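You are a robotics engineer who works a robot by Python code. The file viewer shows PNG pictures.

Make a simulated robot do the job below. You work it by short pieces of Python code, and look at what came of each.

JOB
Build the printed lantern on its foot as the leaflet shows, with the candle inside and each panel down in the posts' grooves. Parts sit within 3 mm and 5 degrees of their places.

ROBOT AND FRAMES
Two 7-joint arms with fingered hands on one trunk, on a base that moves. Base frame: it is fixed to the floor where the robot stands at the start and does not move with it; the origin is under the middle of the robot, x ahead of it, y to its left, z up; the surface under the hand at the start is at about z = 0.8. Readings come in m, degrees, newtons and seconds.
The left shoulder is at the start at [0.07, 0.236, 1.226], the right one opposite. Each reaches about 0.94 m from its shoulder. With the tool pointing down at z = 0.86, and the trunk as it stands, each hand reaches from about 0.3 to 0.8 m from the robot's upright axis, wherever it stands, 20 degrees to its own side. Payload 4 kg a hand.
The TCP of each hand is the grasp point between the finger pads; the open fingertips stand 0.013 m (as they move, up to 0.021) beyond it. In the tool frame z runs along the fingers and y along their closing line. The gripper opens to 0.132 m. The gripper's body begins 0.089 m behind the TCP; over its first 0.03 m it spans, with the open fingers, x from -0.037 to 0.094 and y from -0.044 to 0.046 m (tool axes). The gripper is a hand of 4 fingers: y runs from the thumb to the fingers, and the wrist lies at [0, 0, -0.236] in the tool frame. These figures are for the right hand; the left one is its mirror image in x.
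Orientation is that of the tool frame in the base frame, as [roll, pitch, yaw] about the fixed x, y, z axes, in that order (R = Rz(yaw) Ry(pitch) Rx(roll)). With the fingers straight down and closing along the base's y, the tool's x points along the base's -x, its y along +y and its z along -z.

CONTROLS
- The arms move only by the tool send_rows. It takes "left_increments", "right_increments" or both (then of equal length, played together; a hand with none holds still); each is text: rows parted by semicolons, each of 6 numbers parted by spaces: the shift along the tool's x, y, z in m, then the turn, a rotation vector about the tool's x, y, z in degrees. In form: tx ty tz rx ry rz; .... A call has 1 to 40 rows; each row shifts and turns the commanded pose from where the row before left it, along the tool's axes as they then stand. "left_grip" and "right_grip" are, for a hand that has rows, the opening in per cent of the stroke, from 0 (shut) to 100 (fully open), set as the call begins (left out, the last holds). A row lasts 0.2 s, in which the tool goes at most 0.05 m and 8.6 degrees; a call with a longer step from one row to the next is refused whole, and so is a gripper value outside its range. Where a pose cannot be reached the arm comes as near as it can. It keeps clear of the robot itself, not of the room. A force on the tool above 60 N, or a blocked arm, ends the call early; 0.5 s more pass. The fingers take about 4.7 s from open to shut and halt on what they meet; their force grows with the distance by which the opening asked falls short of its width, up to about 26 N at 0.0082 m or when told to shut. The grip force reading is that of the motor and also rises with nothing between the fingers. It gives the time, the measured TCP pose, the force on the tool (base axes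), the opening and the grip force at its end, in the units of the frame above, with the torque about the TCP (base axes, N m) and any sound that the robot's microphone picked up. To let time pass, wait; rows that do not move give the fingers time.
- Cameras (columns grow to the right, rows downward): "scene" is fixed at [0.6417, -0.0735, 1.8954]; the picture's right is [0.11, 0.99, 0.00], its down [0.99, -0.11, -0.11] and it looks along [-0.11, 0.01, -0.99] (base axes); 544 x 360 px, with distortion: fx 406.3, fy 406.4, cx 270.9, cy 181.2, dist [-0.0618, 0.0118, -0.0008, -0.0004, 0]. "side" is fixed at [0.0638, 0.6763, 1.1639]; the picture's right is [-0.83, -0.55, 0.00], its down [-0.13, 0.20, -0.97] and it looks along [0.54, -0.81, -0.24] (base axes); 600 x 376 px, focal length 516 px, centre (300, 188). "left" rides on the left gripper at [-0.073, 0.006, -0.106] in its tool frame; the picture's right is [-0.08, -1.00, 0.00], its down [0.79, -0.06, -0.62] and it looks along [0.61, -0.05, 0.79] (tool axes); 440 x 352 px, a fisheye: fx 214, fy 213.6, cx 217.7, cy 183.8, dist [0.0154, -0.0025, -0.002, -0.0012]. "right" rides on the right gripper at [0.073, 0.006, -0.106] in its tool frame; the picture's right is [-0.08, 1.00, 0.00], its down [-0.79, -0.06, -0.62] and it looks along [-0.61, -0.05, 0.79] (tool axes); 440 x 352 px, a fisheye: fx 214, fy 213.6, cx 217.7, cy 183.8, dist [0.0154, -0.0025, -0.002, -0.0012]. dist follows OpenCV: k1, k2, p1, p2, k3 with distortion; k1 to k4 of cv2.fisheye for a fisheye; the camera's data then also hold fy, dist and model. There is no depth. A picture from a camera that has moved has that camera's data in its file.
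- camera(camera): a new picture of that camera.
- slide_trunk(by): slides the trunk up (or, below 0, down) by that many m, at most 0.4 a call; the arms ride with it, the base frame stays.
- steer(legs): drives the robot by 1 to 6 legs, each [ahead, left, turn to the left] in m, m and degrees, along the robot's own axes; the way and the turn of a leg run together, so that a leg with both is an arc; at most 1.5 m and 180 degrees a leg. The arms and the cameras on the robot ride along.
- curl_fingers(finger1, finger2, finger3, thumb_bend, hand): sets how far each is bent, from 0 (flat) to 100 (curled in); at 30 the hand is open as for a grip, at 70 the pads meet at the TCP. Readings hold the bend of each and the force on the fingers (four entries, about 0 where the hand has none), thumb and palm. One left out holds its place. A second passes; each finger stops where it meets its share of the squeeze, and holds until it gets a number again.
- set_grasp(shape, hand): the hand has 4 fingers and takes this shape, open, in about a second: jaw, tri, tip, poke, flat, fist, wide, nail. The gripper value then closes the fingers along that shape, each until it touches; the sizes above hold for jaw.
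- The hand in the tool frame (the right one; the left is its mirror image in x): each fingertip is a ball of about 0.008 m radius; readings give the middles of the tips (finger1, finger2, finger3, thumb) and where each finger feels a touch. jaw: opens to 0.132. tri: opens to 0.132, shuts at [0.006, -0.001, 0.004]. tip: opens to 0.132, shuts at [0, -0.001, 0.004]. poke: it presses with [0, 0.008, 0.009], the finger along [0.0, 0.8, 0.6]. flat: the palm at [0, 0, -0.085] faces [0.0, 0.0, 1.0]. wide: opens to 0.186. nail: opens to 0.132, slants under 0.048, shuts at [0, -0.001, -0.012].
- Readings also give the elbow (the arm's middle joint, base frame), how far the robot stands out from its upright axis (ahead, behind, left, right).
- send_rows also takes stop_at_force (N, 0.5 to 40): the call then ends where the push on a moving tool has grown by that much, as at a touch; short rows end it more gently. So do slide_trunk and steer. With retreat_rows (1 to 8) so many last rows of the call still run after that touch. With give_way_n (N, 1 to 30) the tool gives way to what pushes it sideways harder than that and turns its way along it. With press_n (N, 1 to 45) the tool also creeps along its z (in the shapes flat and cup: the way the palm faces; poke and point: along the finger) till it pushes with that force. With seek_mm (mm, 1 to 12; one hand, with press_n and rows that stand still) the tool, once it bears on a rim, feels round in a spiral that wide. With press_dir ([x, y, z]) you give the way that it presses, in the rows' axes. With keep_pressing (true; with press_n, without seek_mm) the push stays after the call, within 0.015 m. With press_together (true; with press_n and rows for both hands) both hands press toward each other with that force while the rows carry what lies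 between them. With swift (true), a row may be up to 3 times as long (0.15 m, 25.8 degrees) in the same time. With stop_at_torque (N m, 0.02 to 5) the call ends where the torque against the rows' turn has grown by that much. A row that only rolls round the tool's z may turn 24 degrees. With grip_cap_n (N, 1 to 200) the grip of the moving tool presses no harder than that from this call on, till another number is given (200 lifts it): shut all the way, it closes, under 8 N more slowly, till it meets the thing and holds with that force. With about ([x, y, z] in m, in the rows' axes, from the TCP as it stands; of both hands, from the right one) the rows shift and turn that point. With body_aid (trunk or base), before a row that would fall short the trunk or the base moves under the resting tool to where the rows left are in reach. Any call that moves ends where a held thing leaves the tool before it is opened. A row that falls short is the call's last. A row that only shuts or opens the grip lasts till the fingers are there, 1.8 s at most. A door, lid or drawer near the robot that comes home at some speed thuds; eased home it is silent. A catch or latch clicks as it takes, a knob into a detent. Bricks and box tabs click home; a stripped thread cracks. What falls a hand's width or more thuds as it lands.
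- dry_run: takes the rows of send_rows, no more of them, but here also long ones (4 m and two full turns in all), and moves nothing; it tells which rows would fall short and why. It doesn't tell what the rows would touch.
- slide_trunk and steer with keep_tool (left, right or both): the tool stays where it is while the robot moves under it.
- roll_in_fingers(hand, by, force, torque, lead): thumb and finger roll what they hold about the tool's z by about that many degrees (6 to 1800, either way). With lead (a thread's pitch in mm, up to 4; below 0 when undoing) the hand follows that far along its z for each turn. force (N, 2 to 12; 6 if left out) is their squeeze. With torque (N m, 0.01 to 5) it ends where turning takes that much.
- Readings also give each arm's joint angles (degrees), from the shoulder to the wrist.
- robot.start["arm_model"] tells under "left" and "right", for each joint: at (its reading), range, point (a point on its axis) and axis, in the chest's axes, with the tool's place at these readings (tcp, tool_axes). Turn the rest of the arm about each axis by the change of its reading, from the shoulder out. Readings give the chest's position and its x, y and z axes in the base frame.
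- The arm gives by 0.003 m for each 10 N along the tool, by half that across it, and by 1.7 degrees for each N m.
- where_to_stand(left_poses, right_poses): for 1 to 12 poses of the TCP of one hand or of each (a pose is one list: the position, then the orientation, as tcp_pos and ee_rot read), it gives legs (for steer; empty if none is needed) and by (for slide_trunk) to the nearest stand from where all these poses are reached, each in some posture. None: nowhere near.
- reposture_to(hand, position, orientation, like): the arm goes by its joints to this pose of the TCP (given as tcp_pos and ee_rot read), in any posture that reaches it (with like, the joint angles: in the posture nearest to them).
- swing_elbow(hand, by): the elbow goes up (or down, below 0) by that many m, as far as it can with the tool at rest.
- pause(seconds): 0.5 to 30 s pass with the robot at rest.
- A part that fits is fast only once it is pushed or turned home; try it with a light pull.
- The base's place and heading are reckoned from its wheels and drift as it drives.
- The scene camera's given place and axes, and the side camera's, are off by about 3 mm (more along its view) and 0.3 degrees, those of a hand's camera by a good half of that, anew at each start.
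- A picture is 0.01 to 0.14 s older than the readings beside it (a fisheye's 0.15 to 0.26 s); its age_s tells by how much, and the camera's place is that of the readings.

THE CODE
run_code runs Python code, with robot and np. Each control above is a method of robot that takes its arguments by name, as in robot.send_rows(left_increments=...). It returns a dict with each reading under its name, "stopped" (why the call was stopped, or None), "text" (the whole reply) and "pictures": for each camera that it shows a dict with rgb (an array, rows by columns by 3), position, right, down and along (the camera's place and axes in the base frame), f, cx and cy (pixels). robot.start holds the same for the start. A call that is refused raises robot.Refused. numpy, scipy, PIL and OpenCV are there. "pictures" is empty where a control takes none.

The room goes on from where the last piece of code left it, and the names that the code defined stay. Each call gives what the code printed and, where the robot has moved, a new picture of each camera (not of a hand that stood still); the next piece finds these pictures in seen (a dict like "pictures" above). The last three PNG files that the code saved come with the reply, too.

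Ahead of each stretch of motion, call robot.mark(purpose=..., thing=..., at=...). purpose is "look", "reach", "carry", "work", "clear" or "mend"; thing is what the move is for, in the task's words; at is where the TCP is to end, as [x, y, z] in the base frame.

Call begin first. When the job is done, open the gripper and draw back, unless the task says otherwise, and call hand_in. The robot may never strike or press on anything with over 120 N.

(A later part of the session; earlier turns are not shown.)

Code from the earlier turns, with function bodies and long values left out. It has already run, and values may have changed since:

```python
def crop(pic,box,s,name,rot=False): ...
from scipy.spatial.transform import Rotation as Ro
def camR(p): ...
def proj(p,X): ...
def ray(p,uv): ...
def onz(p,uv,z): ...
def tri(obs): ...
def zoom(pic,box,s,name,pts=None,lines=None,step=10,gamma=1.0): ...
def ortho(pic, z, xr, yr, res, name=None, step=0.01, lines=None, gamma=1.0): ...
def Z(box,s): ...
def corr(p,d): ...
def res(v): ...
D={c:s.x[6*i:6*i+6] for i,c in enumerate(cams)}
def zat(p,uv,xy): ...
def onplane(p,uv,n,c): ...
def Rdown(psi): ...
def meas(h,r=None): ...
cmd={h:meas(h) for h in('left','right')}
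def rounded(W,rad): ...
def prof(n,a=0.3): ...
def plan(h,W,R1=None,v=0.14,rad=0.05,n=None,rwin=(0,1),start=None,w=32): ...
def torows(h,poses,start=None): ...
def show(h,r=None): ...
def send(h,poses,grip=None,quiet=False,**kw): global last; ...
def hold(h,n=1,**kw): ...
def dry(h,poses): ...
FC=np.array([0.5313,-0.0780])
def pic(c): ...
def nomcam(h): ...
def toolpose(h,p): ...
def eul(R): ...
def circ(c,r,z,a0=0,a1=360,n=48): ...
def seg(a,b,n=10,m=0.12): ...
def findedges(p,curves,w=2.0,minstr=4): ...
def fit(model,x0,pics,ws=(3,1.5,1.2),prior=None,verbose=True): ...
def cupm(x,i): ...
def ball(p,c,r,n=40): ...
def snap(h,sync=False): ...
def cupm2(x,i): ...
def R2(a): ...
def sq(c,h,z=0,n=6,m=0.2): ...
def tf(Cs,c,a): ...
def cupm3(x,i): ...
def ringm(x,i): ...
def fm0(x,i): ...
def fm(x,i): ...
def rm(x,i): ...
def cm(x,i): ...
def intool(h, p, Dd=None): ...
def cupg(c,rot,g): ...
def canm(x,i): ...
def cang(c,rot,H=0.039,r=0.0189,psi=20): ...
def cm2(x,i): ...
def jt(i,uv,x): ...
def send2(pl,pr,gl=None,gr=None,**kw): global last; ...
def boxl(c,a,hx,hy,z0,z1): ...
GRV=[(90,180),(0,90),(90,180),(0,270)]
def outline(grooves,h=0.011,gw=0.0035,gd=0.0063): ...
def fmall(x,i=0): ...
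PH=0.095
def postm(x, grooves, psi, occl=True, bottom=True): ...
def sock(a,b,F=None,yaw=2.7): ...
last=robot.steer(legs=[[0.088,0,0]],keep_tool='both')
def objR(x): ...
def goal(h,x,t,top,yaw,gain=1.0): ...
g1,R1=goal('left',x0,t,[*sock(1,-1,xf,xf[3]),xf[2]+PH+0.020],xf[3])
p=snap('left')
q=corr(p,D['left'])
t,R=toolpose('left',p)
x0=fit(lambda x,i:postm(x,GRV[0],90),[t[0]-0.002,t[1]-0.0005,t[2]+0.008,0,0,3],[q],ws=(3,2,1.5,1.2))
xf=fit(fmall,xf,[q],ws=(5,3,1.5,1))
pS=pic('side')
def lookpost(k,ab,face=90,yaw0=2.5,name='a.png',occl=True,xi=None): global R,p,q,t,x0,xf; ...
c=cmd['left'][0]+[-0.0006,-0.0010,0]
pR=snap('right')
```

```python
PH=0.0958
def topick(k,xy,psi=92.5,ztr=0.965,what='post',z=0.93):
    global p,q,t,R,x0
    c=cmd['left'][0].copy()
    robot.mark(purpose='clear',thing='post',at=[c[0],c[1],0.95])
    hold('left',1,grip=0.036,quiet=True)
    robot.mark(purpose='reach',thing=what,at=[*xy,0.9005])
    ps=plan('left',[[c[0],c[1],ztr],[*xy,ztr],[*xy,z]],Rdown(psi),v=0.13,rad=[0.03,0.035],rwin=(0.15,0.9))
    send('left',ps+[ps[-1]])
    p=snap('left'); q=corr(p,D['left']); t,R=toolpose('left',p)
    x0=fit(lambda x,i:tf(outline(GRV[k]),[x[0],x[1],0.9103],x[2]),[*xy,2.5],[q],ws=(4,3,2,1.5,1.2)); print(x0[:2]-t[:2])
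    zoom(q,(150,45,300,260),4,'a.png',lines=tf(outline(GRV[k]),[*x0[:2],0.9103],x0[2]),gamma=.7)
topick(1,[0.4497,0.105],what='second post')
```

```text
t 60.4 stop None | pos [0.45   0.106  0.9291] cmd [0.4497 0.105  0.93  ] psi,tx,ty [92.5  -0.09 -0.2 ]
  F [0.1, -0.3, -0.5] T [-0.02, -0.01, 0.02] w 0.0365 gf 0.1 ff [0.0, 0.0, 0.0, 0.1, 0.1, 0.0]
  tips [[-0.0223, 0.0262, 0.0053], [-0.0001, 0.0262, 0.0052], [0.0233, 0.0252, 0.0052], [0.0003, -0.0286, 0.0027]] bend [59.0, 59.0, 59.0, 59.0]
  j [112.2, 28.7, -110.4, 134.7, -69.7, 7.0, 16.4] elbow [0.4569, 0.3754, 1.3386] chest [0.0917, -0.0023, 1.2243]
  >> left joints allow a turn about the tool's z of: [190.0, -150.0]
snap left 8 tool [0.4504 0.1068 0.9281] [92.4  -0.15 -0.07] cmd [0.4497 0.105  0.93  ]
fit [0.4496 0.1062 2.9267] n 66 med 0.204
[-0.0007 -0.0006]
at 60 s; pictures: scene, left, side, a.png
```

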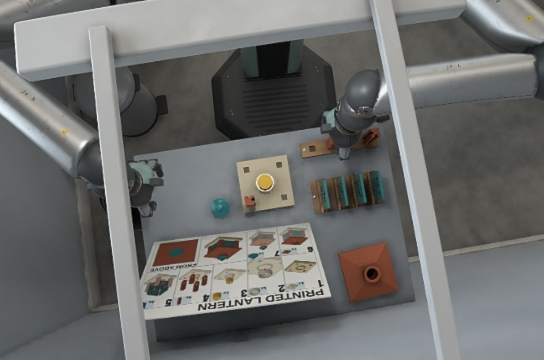

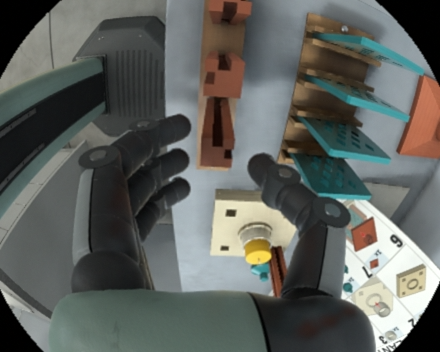

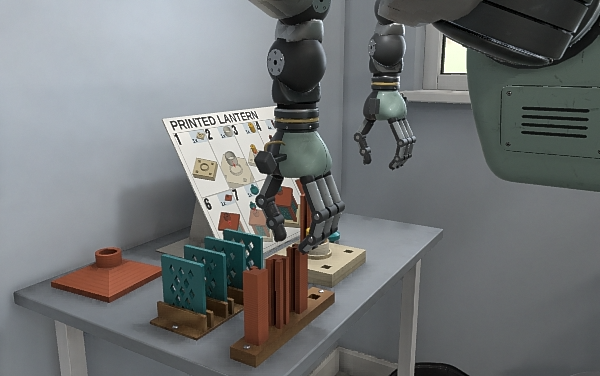

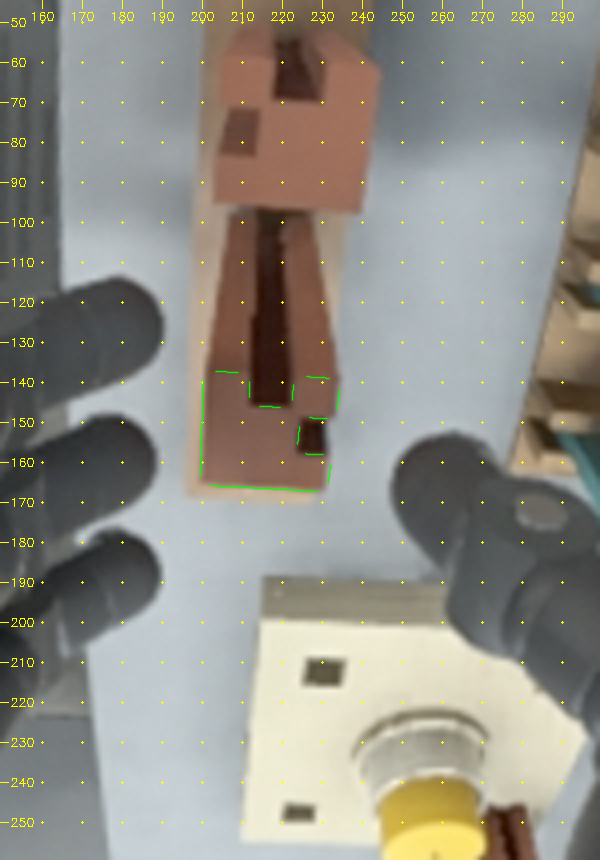

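```python
def grabpost(k,d):
    global p,q,t,R,x0
    tg=cmd['left'][0][:2]+d
    send('left',plan('left',[[*tg,0.922],[*tg,0.9015]],v=0.04,rad=0.006),quiet=True)
    hold('left',1,grip=0.010,grip_cap_n=8.5)
    p=snap('left'); q=corr(p,D['left']); t,R=toolpose('left',p)
    x0=fit(lambda x,i:postm(x,GRV[k],90,bottom=False),[t[0]-0.002,t[1]-0.001,t[2]+0.009,0,0,3],[q],ws=(4,3,2,1.5,1.2),prior=[1,1,1,.5,9,9]); print(x0[:3]-t)
    zoom(q,(160,90,290,215),6,'a.png',lines=postm(x0,GRV[k],90),gamma=.7)
grabpost(1,np.array([0.0013,0.0012]))
```

```text
t 63.0 stop None | pos [0.4492 0.1086 0.9009] cmd [0.451  0.1062 0.9015] psi,tx,ty [92.5  -0.09 -0.2 ]
  F [-0.5, -0.2, 0.0] T [0.0, 0.01, -0.01] w 0.0181 gf 9.5 ff [0.1, 4.1, 0.1, 0.0, 3.7, 0.0]
  tips [[-0.023, 0.0134, 0.0041], [-0.0002, 0.0192, 0.006], [0.0235, 0.0125, 0.0037], [0.0001, -0.0163, 0.0018]] bend [68.0, 63.0, 68.0, 65.0]
  j [108.5, 28.1, -112.8, 133.4, -68.8, 2.3, 15.0] elbow [0.4626, 0.3745, 1.3157] chest [0.0918, -0.0023, 1.2243]
  >> left_mean force: [-0.13, 0.03, 0.07]
  >> left_touch: [-, [-0.0004, 0.0133, 0.0051], -, [-0.0014, -0.0091, 0.0027]]
  >> right_mean force: [0.08, -0.08, -0.03]
  >> left joints allow a turn about the tool's z of: [190.0, -160.0]
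snap left 9 tool [0.4501 0.1074 0.8999] [92.48 -0.16 -0.04] cmd [0.451  0.1062 0.9015]
fit [0.4489 0.1051 0.9099 0.1983 0.1335 2.4318] n 114 med 0.119
[-0.0012 -0.0023  0.01  ]
at 63 s; pictures: scene, left, side, a.png
```

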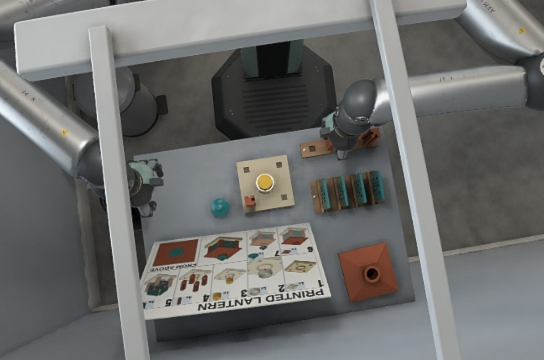

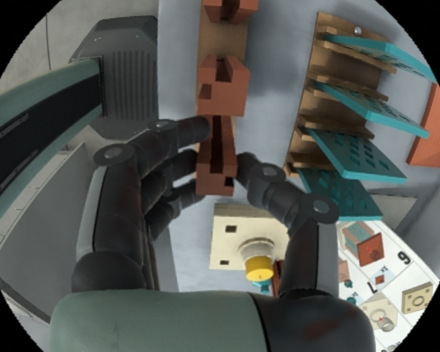

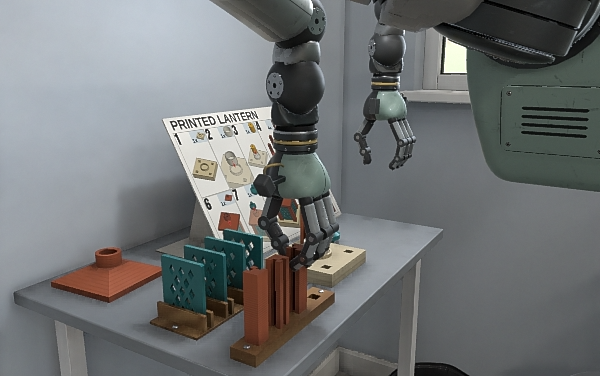

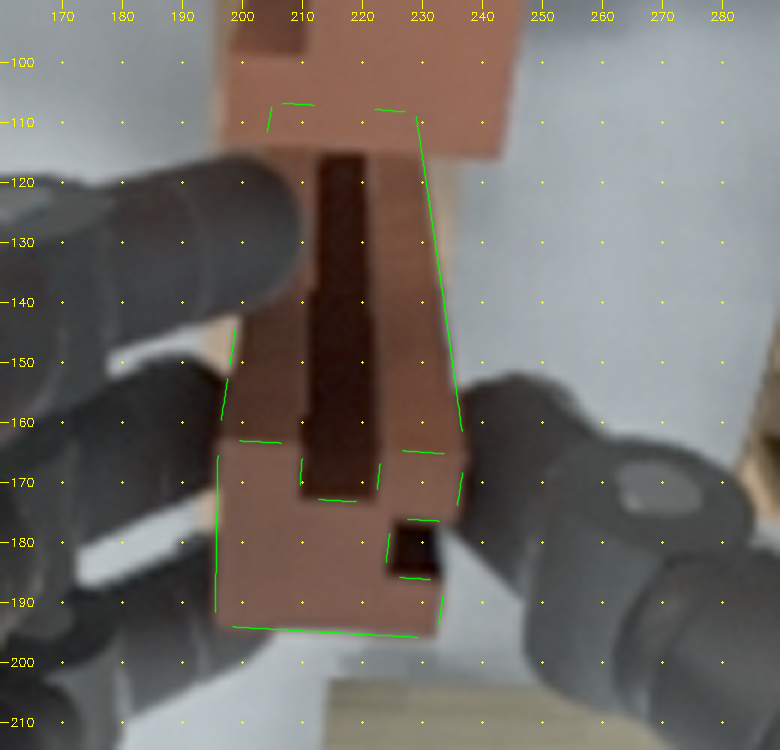

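```python
FL=np.array([0.5315,-0.0816]); FY=2.4
c=cmd['left'][0].copy(); s=sock(-1,-1,FL,FY)+[0.0018,0.002]
robot.mark(purpose='carry',thing='second post',at=[*s,0.909])
ps=[(c+[0,0,z],cmd['left'][1]) for z in(0.002,0.007)]
ps+=plan('left',[[c[0],c[1],0.962],[*s,0.962],[*s,0.929]],v=0.11,rad=[0.035,0.025],start=ps[-1])
send('left',ps+[ps[-1]])
xf=np.array([*FL,0.8225,FY])
e=lookpost(1,(-1,-1))
pR=snap('right'); zoom(pR,(175,205,290,305),7,'b.png');
```

```text
t 66.6 stop None | pos [ 0.4928 -0.1251  0.928 ] cmd [ 0.4912 -0.1254  0.929 ] psi,tx,ty [92.6 -0.1 -0.1]
  F [0.0, -0.5, -0.5] T [0.0, 0.0, 0.01] w 0.0167 gf 8.7 ff [0.0, 5.1, 0.1, 0.0, 5.1, 0.0]
  tips [[-0.0232, 0.0117, 0.0038], [0.0002, 0.0182, 0.0051], [0.023, 0.0118, 0.0041], [-0.0005, -0.0172, 0.003]] bend [68.0, 64.0, 68.0, 65.0]
  j [109.6, -9.0, -106.7, 96.3, -68.1, 16.8, 18.3] elbow [0.4808, 0.1473, 1.331] chest [0.0907, -0.0033, 1.2261]
  >> left_touch: [-, [0.0007, 0.0126, 0.0053], -, [-0.0007, -0.0098, 0.0034]]
  >> left joints allow a turn about the tool's z of: [160.0, -160.0]
snap left 10 tool [ 0.4931 -0.1233  0.9289] [92.55 -0.09  0.  ] cmd [ 0.4912 -0.1254  0.929 ]
fit [ 0.493  -0.1259  0.9383  0.3564  0.7369  3.2516] n 125 med 0.178
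top-tool [-0.0002 -0.0025  0.0094]
fit [ 0.5319 -0.0808  0.8201  2.4464] n 123 med 0.098
tenon-socket [0.0018 0.0014 0.0114] shoulder above foot 0.02242613711032604 foot-tool [ 0.0387  0.0425 -0.1088]
snap right 16 tool [ 0.5303 -0.3482  0.9597] [89.95  0.01 -0.03] cmd [ 0.53  -0.345  0.96 ]
at 67 s; pictures: scene, left, side, a.png, b.png
```

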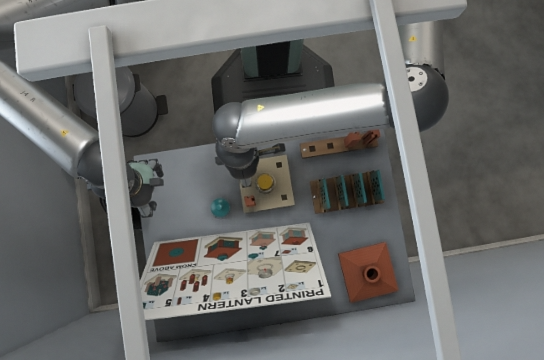

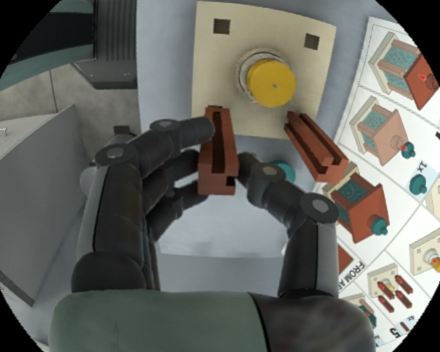

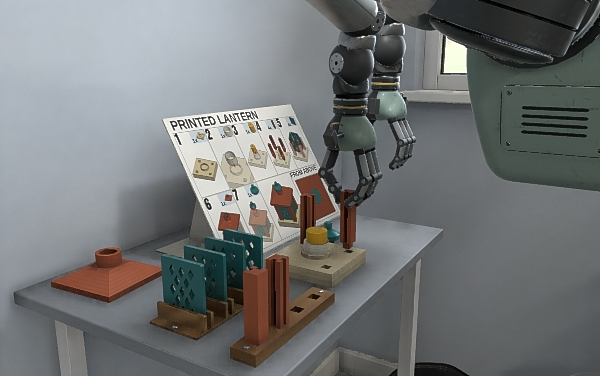

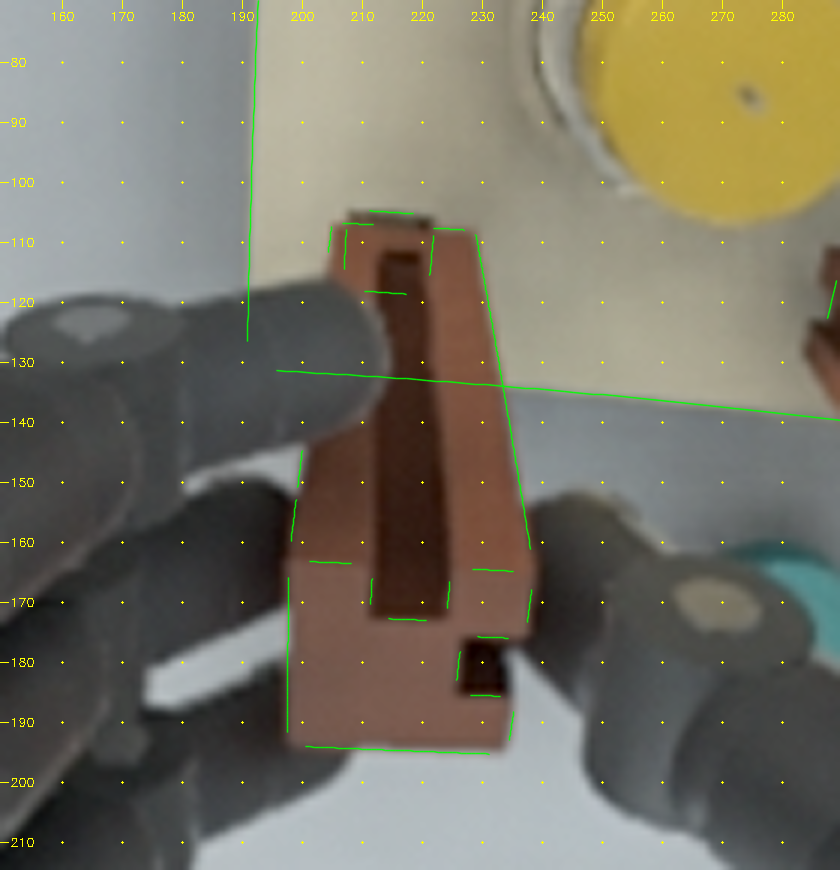

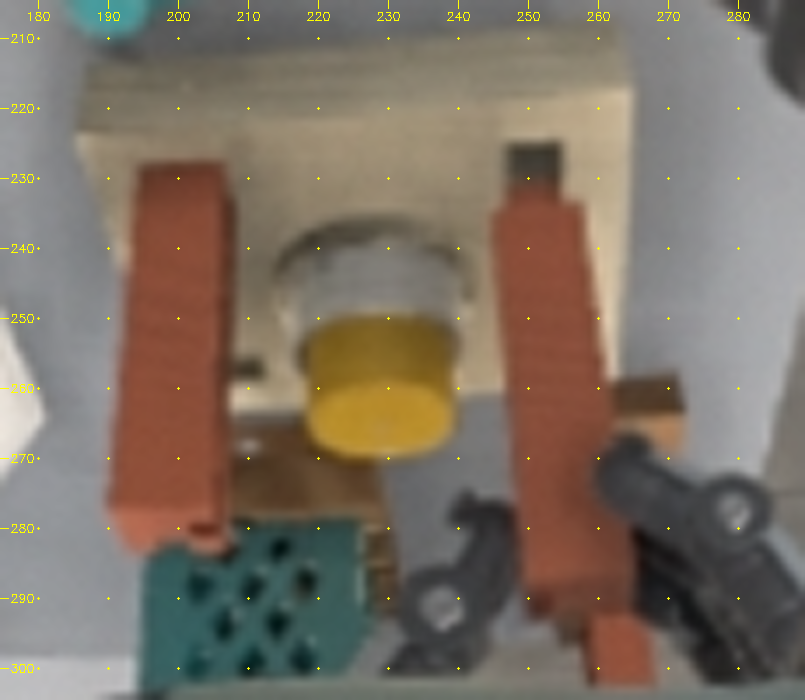

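```python
def insert(e,dyaw=0,extra=0.0015,depth=0.011,f=3,v=0.014):
    c=cmd['left'][0]+[-e[0],-e[1],0]; R1=Ro.from_euler('z',dyaw,degrees=True)*cmd['left'][1]
    dz=e[2]+depth+extra
    send('left',plan('left',[c+[0,0,-0.004],c+[0,0,-dz]],R1,v=v,rad=0.003,rwin=(0,0.3)),stop_at_force=f)
insert([0.0017,0.0010,e[2]],-0.8)
e=lookpost(1,(-1,-1))
pR=snap('right'); zoom(pR,(175,205,290,305),6,'b.png');
```

```text
t 68.8 stop stopped in row 9 (left hand): the force on the tool changed by as much as was asked; the commanded pose now lies on the row's line, as far along as the tool got | pos [ 0.4899 -0.1264  0.909 ] cmd [ 0.4899 -0.1264  0.909 ] psi,tx,ty [92.  -0.1 -0. ]
  F [-0.1, 1.0, -0.9] T [0.01, -0.01, -0.01] w 0.0168 gf 8.6 ff [0.0, 5.2, 0.0, 0.1, 5.8, 0.0]
  tips [[-0.0232, 0.0117, 0.0038], [0.0002, 0.0182, 0.0051], [0.023, 0.0118, 0.0041], [-0.0005, -0.0172, 0.003]] bend [68.0, 64.0, 68.0, 65.0]
  j [107.7, -9.8, -108.0, 96.0, -67.1, 14.9, 18.1] elbow [0.4804, 0.1463, 1.3188] chest [0.0907, -0.0036, 1.2261]
  >> left_touch: [-, [-0.0003, 0.0121, 0.0054], -, [0.0001, -0.0101, 0.0034]]
  >> left joints allow a turn about the tool's z of: [150.0, -160.0]
  >> stopped in row 9 (left hand): the force on the tool changed by as much as was asked; the commanded pose now lies on the row's line, as far along as the tool got
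snap left 11 tool [ 0.4901 -0.1267  0.9089] [91.99  0.05 -0.01] cmd [ 0.4899 -0.1264  0.909 ]
fit [ 0.4899 -0.1293  0.9189  0.7996  0.3532  2.6553] n 133 med 0.107
top-tool [-0.0002 -0.0026  0.01  ]
fit [ 0.532  -0.0824  0.8223  2.5127] n 114 med 0.109
tenon-socket [-0.0008  0.0005 -0.0102] shoulder above foot 0.0008362962202086432 foot-tool [ 0.042   0.0443 -0.0867]
snap right 17 tool [ 0.5304 -0.3485  0.9595] [89.93  0.03 -0.01] cmd [ 0.53  -0.345  0.96 ]
at 69 s; pictures: scene, left, side, a.png, b.png
```

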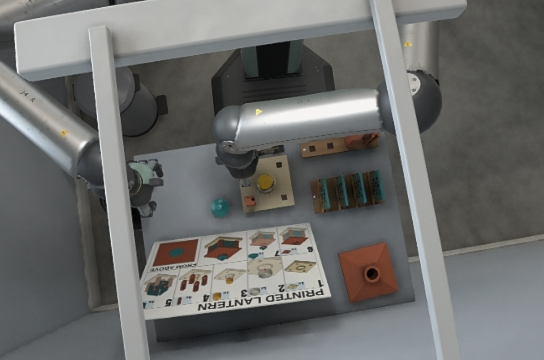

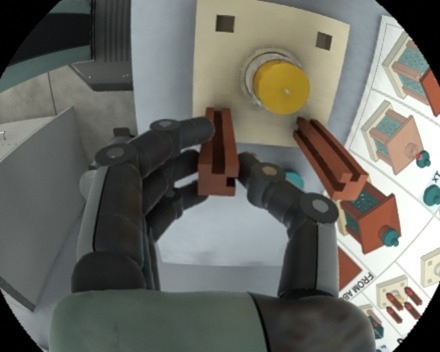

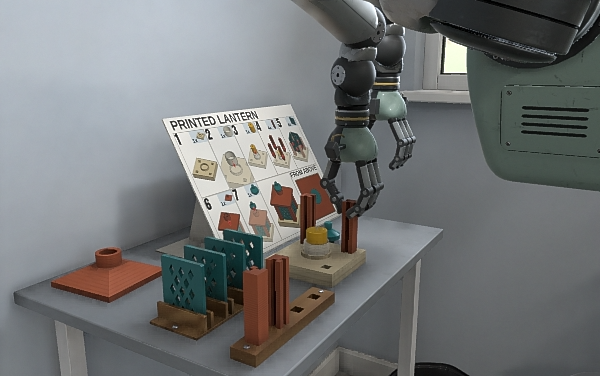

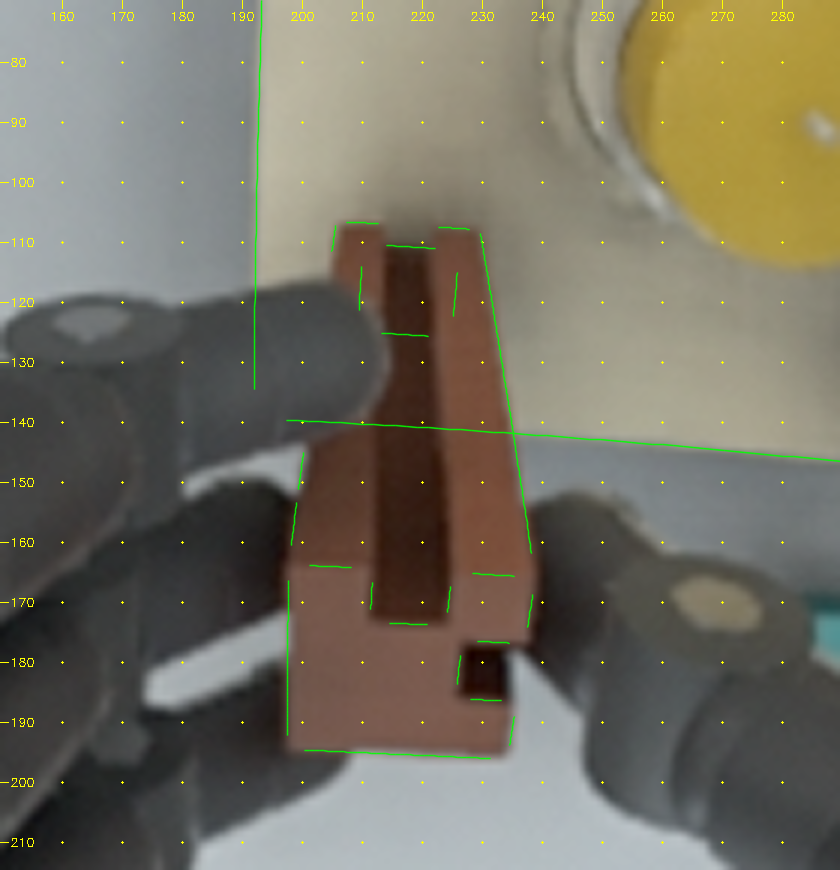

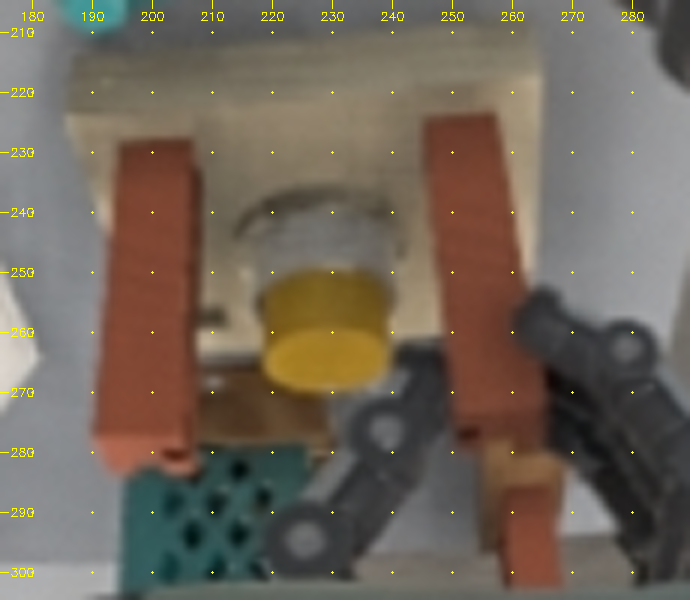

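```python
xy=np.array([0.4465,0.2045]); c=cmd['left'][0].copy()
ps=plan('left',[[c[0],c[1],0.955],[*xy,0.955],[*xy,0.93]],Rdown(92.5),v=0.13,rad=[0.03,0.035])+[(np.r_[xy,0.90],Rdown(92.5)),(np.r_[xy,0.955],Rdown(92.5))]
tx=robot.dry_run(left_increments=torows('left',ps))['text']; print(tx)
if 'short' not in tx: topick(3,xy,ztr=0.955,what='third post')
```

```text
every row is in reach
left fingertips at the last pose, as now bent (base frame): [[0.433, 0.227, 0.95], [0.428, 0.204, 0.949], [0.435, 0.181, 0.95], [0.463, 0.205, 0.951]]
t 74.2 stop None | pos [0.4461 0.204  0.9284] cmd [0.4465 0.2045 0.93  ] psi,tx,ty [92.6 -0.1 -0.1]
  F [-0.5, -0.5, -0.5] T [0.01, 0.02, -0.04] w 0.0357 gf 0.2 ff [0.1, 0.0, 0.0, 0.0, 0.1, 0.1]
  tips [[-0.0228, 0.0257, 0.0048], [0.0, 0.0266, 0.0055], [0.023, 0.0257, 0.0058], [-0.0001, -0.0265, 0.0038]] bend [59.0, 59.0, 59.0, 59.0]
  j [118.6, 46.7, -119.8, 140.1, -69.8, 5.9, 1.9] elbow [0.3919, 0.4691, 1.3361] chest [0.0908, -0.0026, 1.2255]
  >> left joints allow a turn about the tool's z of: [170.0, -170.0]
snap left 12 tool [0.4472 0.2055 0.9287] [92.39 -0.25 -0.04] cmd [0.4465 0.2045 0.93  ]
fit [0.4444 0.2053 2.4254] n 68 med 0.194
[-0.0028 -0.0003]
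at 74 s; pictures: scene, left, side, a.png
```

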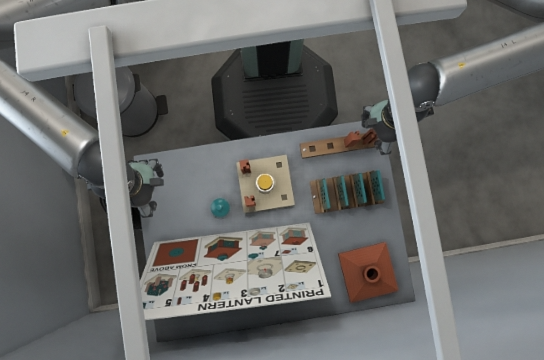

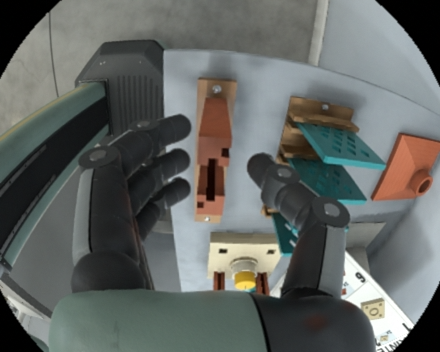

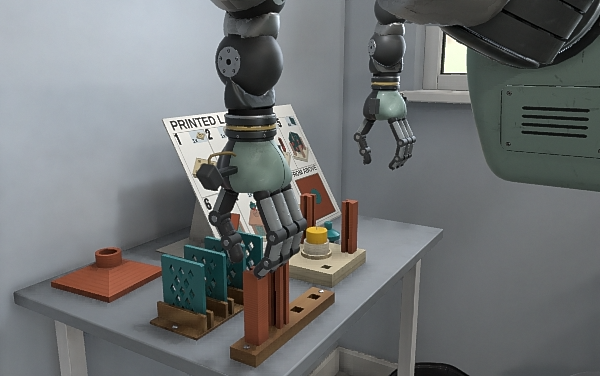

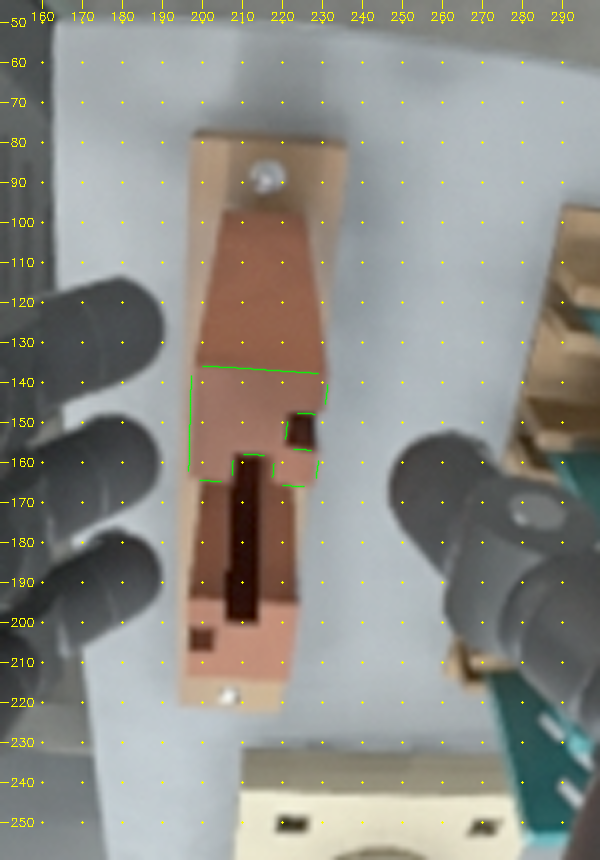

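```python
grabpost(3,np.array([-0.0018,0.0003]))
ff=last['left_finger forces']
if ff[1]>2.5 and ff[4]>2.5 and abs(x0[4])<2:
    c=cmd['left'][0].copy(); s=sock(-1,1,FL,FY)-(x0[:2]-t[:2])+[-0.0012,-0.0008]
    robot.mark(purpose='carry',thing='third post',at=[*s,0.909])
    ps=[(c+[0,0,z],cmd['left'][1]) for z in(0.002,0.007)]
    ps+=plan('left',[[c[0],c[1],0.962],[0.503,c[1],0.962],[*s,0.962],[*s,0.928]],v=0.11,rad=[0.03,0.06,0.025],start=ps[-1])
    P=np.array([a for a,b in ps]); print('gap to p2',np.abs(P[:,:2]-[0.447,0.155]).max(1).min()-0.022,'max x',P[:,0].max(),len(ps))
    send('left',ps+[ps[-1]])
    xf=np.array([*FL,0.8225,FY])
    e=lookpost(3,(-1,1),name='b.png')
```

```text
t 76.7 stop None | pos [0.4435 0.2049 0.9012] cmd [0.4447 0.2048 0.9015] psi,tx,ty [92.6 -0.1 -0. ]
  F [0.8, -0.2, -0.1] T [0.01, 0.02, 0.02] w 0.0182 gf 8.8 ff [0.0, 4.8, 0.1, 0.1, 4.3, 0.1]
  tips [[-0.0228, 0.0132, 0.0046], [-0.0002, 0.0193, 0.0065], [0.0231, 0.014, 0.0036], [-0.0005, -0.0156, 0.0025]] bend [67.0, 63.0, 67.0, 65.0]
  j [114.1, 46.1, -121.6, 139.2, -68.4, 0.5, 1.1] elbow [0.3988, 0.4687, 1.3181] chest [0.0908, -0.0026, 1.2255]
  >> left_mean force: [-0.05, -0.19, 0.05]
  >> left_touch: [-, [-0.0003, 0.0128, 0.0054], -, [0.002, -0.0096, 0.0025]]
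  >> right_mean force: [-0.06, 0.2, -0.12]
  >> left joints allow a turn about the tool's z of: [170.0, -170.0]
snap left 13 tool [0.4454 0.2045 0.8997] [92.47 -0.27 -0.01] cmd [0.4447 0.2048 0.9015]
fit [ 0.4435  0.2044  0.9097 -0.5969 -0.8366  1.0518] n 124 med 0.15
[-0.0018 -0.0001  0.0101]
gap to p2 0.022727899550365825 max x 0.4992420228209847 19
t 81.9 stop None | pos [ 0.4863 -0.0397  0.9279] cmd [ 0.4863 -0.0402  0.928 ] psi,tx,ty [92.6 -0.1 -0.1]
  F [-0.6, 0.0, -1.3] T [0.0, -0.04, -0.02] w 0.0141 gf 8.0 ff [0.0, 5.8, 0.1, 0.0, 5.6, 0.0]
  tips [[-0.0228, 0.0104, 0.0047], [-0.0002, 0.0193, 0.0065], [0.0225, 0.0109, 0.0048], [-0.0005, -0.0156, 0.0025]] bend [69.0, 63.0, 69.0, 66.0]
  j [111.5, 4.1, -109.1, 112.1, -65.8, 13.2, 19.7] elbow [0.487, 0.2284, 1.3413] chest [0.0914, -0.0038, 1.2278]
  >> left_touch: [-, [-0.0002, 0.0136, 0.006], -, [0.0018, -0.0089, 0.0039]]
  >> left joints allow a turn about the tool's z of: [200.0, -150.0]
snap left 14 tool [ 0.486  -0.0396  0.9278] [92.41 -0.24 -0.12] cmd [ 0.4863 -0.0402  0.928 ]
fit [ 0.4847 -0.0396  0.9368 -1.3309 -0.5349 -0.2317] n 124 med 0.197
top-tool [-0.0013  0.0001  0.009 ]
fit [ 0.5311 -0.081   0.8224  2.467 ] n 90 med 0.111
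tenon-socket [ 0.0004 -0.0031  0.0076] shoulder above foot 0.018569041752186544 foot-tool [ 0.0452 -0.0413 -0.1054]
at 82 s; pictures: scene, left, side, a.png, b.png
```

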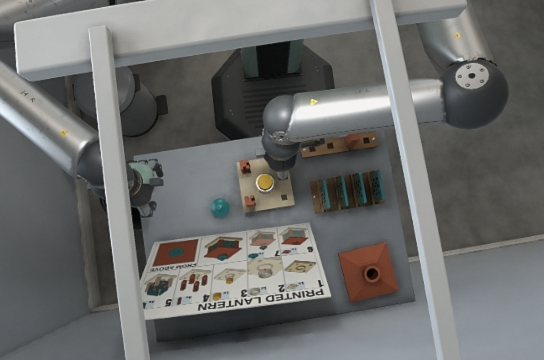

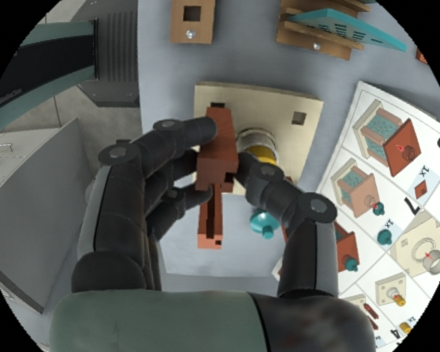

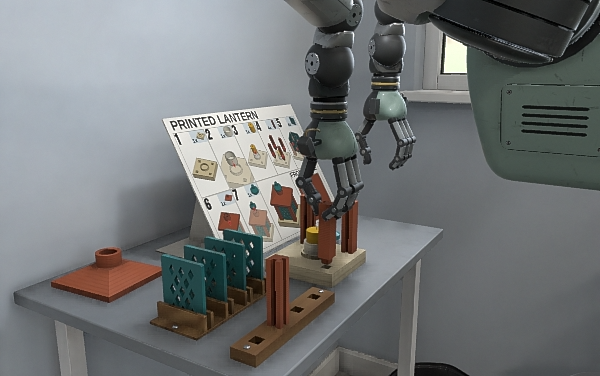

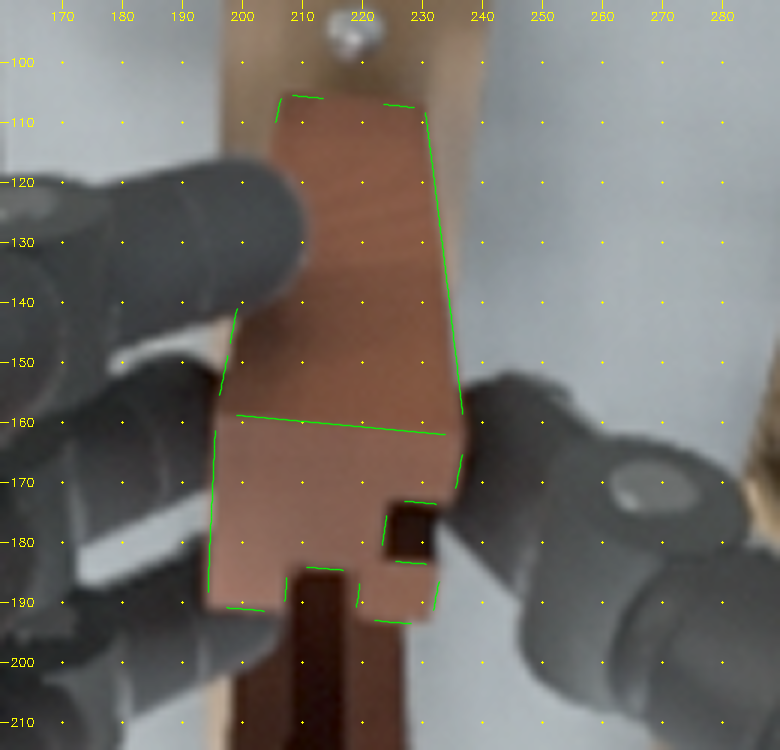

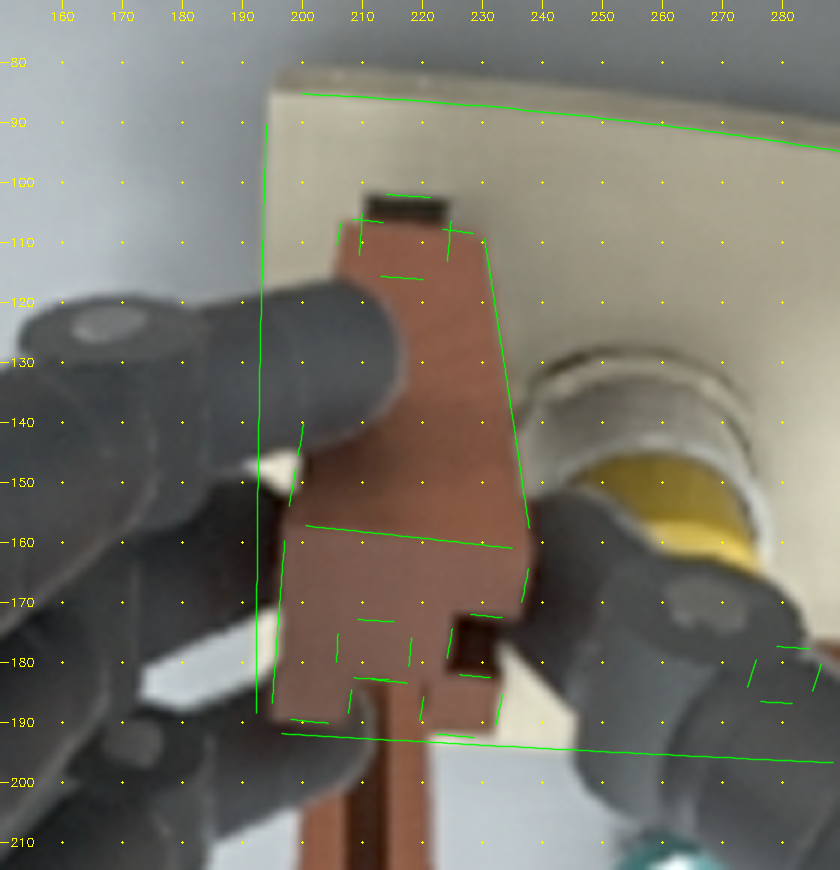

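```python
def insertpost(ab,yaw,bias=(0,0)):
    g1,R1=goal('left',x0,t,[*(sock(*ab,xf,xf[3])+bias),x0[2]-0.003],yaw); print(g1-cmd['left'][0],eul(R1))
    dz=x0[2]-0.003-PH-xf[2]+0.002
    ps=plan('left',[g1],R1,n=3)
    ps+=plan('left',[g1-[0,0,dz]],R1,v=0.014,start=ps[-1])
    send('left',ps,stop_at_force=3)
insertpost((-1,1),xf[3])
e=lookpost(3,(-1,1),xi=[*(x0[:3]-t),0,0,2.5])
zoom(pic('side'),(280,180,375,290),7,'b.png',gamma=.7);
```

```text
[ 0.0005  0.0009 -0.003 ] [95.2055  1.3042  0.597 ]
t 84.5 stop stopped in row 10 (left hand): the force on the tool changed by as much as was asked; the commanded pose now lies on the row's line, as far along as the tool got | pos [ 0.4875 -0.0388  0.9082] cmd [ 0.4875 -0.0388  0.9082] psi,tx,ty [95.31  1.37  0.43]
  F [0.3, -0.2, 0.9] T [0.01, 0.01, -0.02] w 0.0141 gf 8.2 ff [0.1, 6.1, 0.1, 0.0, 5.9, 0.0]
  tips [[-0.0228, 0.0104, 0.0047], [0.0001, 0.0174, 0.0059], [0.0225, 0.0109, 0.0048], [-0.0005, -0.0156, 0.0025]] bend [69.0, 64.0, 69.0, 66.0]
  j [109.4, 2.4, -110.5, 109.8, -66.2, 12.4, 21.5] elbow [0.4902, 0.22, 1.3313] chest [0.0914, -0.0039, 1.2277]
  >> left_touch: [-, [0.0006, 0.0128, 0.0046], -, [0.0024, -0.0091, 0.0028]]
  >> left joints allow a turn about the tool's z of: [210.0, -150.0]
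  >> stopped in row 10 (left hand): the force on the tool changed by as much as was asked; the commanded pose now lies on the row's line, as far along as the tool got
snap left 15 tool [ 0.4877 -0.0387  0.9089] [95.23  1.29  0.43] cmd [ 0.4875 -0.0388  0.9082]
fit [ 0.4867 -0.0388  0.9188 -0.2065  0.1971  2.5512] n 132 med 0.15
top-tool [-0.001  -0.0001  0.0098]
fit [ 0.5318 -0.0813  0.8223  2.4229] n 90 med 0.13
tenon-socket [ 0.0004 -0.     -0.0103] shoulder above foot 0.000693004625670568 foot-tool [ 0.0441 -0.0426 -0.0867]
at 85 s; pictures: scene, left, side, a.png, b.png
```

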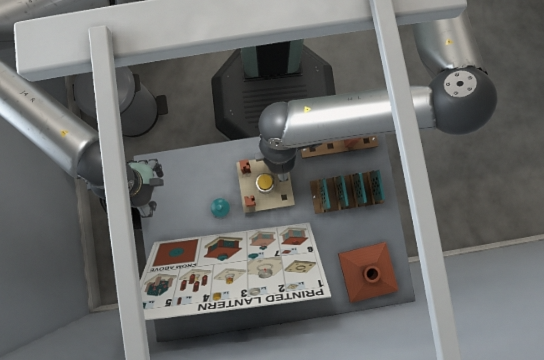

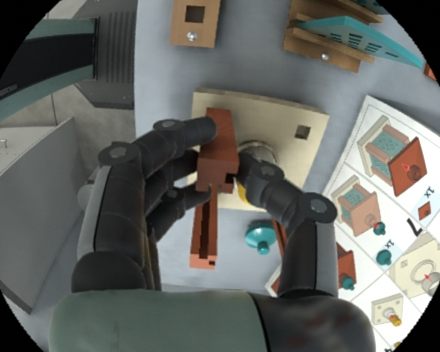

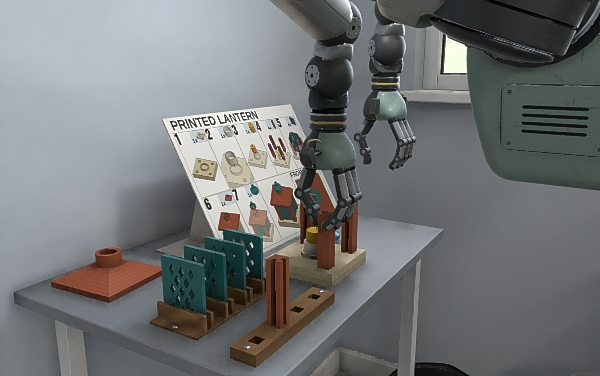

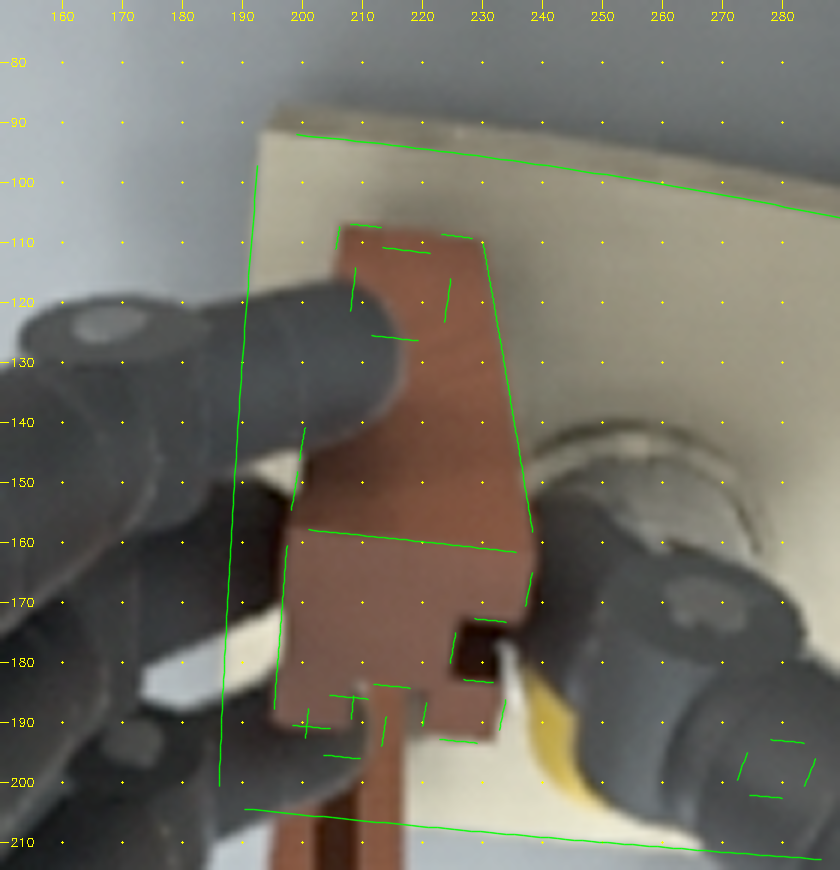

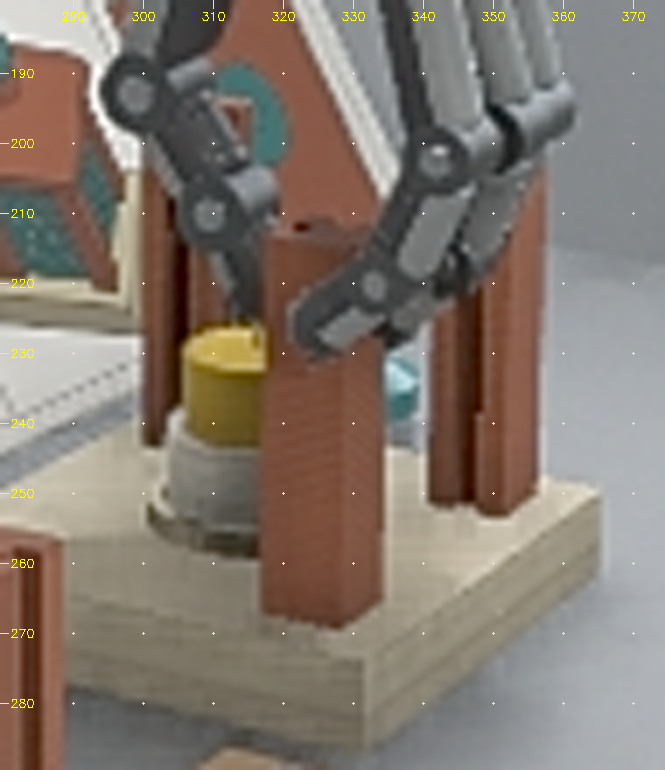

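```python
topick(2,[0.4472,0.1555],ztr=0.958,what='fourth post')
```

```text
t 88.8 stop None | pos [0.4463 0.155  0.93  ] cmd [0.4472 0.1555 0.93  ] psi,tx,ty [92.5  0.1  0.1]
  F [-0.1, 0.0, -0.3] T [-0.04, 0.02, 0.01] w 0.035 gf 0.0 ff [0.0, 0.1, 0.0, 0.0, 0.0, 0.0]
  tips [[-0.0229, 0.0259, 0.0052], [0.0004, 0.0257, 0.0048], [0.0228, 0.0252, 0.0053], [-0.0004, -0.0268, 0.0041]] bend [60.0, 59.0, 60.0, 59.0]
  j [115.6, 37.0, -115.2, 138.2, -69.0, 6.8, 10.5] elbow [0.4281, 0.4213, 1.3412] chest [0.0908, -0.0023, 1.2273]
  >> left joints allow a turn about the tool's z of: [180.0, -160.0]
snap left 16 tool [0.4462 0.1545 0.9293] [92.45  0.13  0.14] cmd [0.4472 0.1555 0.93  ]
fit [0.4457 0.1552 2.6323] n 60 med 0.11
[-0.0005  0.0006]
at 89 s; pictures: scene, left, side, a.png
```

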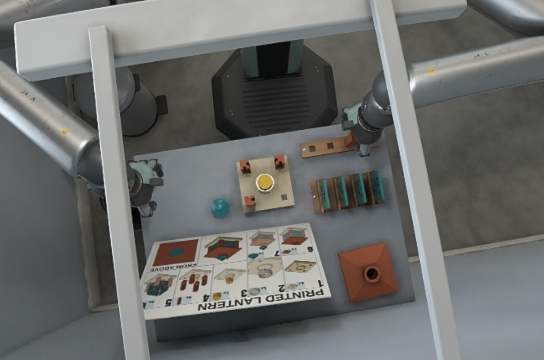

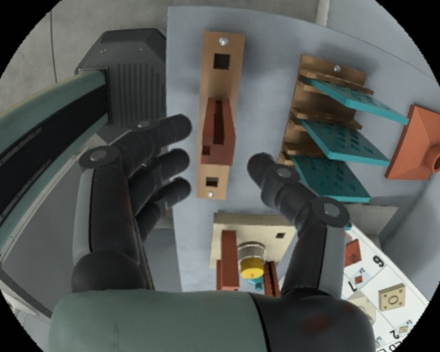

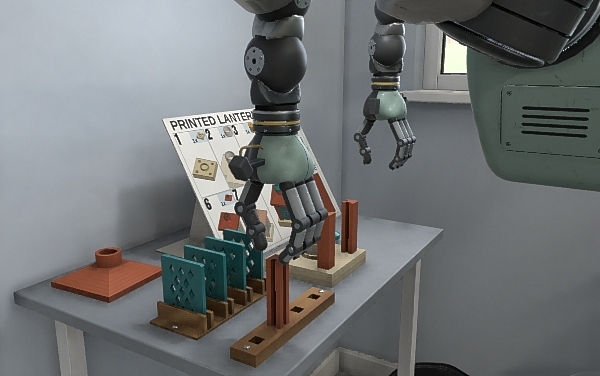

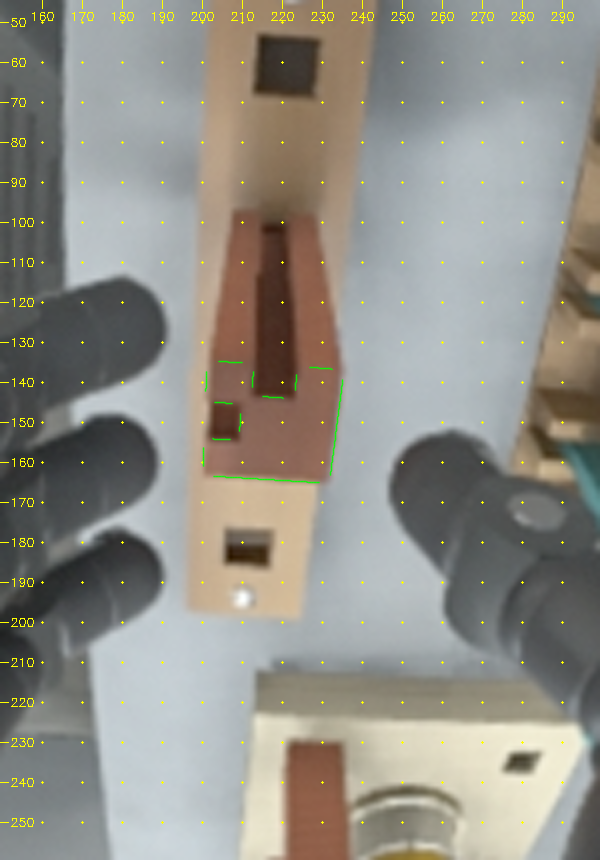

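```python
grabpost(2,np.array([0.0010,0.0018]))
ff=last['left_finger forces']
if ff[1]>2.5 and ff[4]>2.5 and abs(x0[4])<2:
    rel=R2(90)@(x0[:3]-t)
    c=cmd['left'][0].copy(); s=sock(1,1,FL,FY)-rel[:2]+[-0.0005,0]
    robot.mark(purpose='carry',thing='fourth post',at=[*s,0.909])
    ps=[(c+[0,0,z],cmd['left'][1]) for z in(0.002,0.007)]
    ps+=plan('left',[[c[0],c[1],0.965],[0.503,0.028,0.965],[*s,0.965],[*s,0.929]],Rdown(182),v=0.10,rad=[0.03,0.05,0.025],start=ps[-1],rwin=(0.1,0.9),w=38)
    tx=robot.dry_run(left_increments=torows('left',ps))['text']; print(len(ps),tx)
    print(max(np.degrees((a[1]*b[1].inv()).magnitude()) for a,b in zip(ps,ps[1:])))
```

```text
t 91.4 stop None | pos [0.4471 0.1565 0.9031] cmd [0.4482 0.1573 0.9015] psi,tx,ty [92.5  0.1  0.1]
  F [0.3, 0.3, 0.5] T [-0.03, 0.02, 0.0] w 0.016 gf 8.5 ff [0.0, 4.7, 0.0, 0.0, 4.5, 0.0]
  tips [[-0.0232, 0.012, 0.0034], [-0.0008, 0.0181, 0.0061], [0.0233, 0.0125, 0.0042], [-0.0005, -0.0152, 0.0029]] bend [68.0, 63.0, 68.0, 65.0]
  j [111.7, 36.7, -117.3, 137.0, -68.1, 1.9, 9.0] elbow [0.4355, 0.4212, 1.3201] chest [0.0908, -0.0022, 1.2273]
  >> left_mean force: [-0.02, -0.01, 0.18]
  >> left_touch: [-, [0.0002, 0.014, 0.0052], -, [0.0001, -0.0083, 0.0024]]
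  >> right_mean force: [0.13, -0.14, 0.02]
  >> left joints allow a turn about the tool's z of: [180.0, -160.0]
snap left 17 tool [0.4485 0.1586 0.9018] [92.49  0.11  0.23] cmd [0.4482 0.1573 0.9015]
fit [ 0.4455  0.1564  0.9101 -0.2399 -1.4568  1.6612] n 125 med 0.144
[-0.0031 -0.0022  0.0083]
20 every row is in reach
left fingertips at the last pose, as now bent (base frame): [[0.548, -0.045, 0.926], [0.571, -0.052, 0.924], [0.594, -0.044, 0.926], [0.57, -0.018, 0.927]]
8.331299863234806
at 91 s; pictures: scene, left, side, a.png
```

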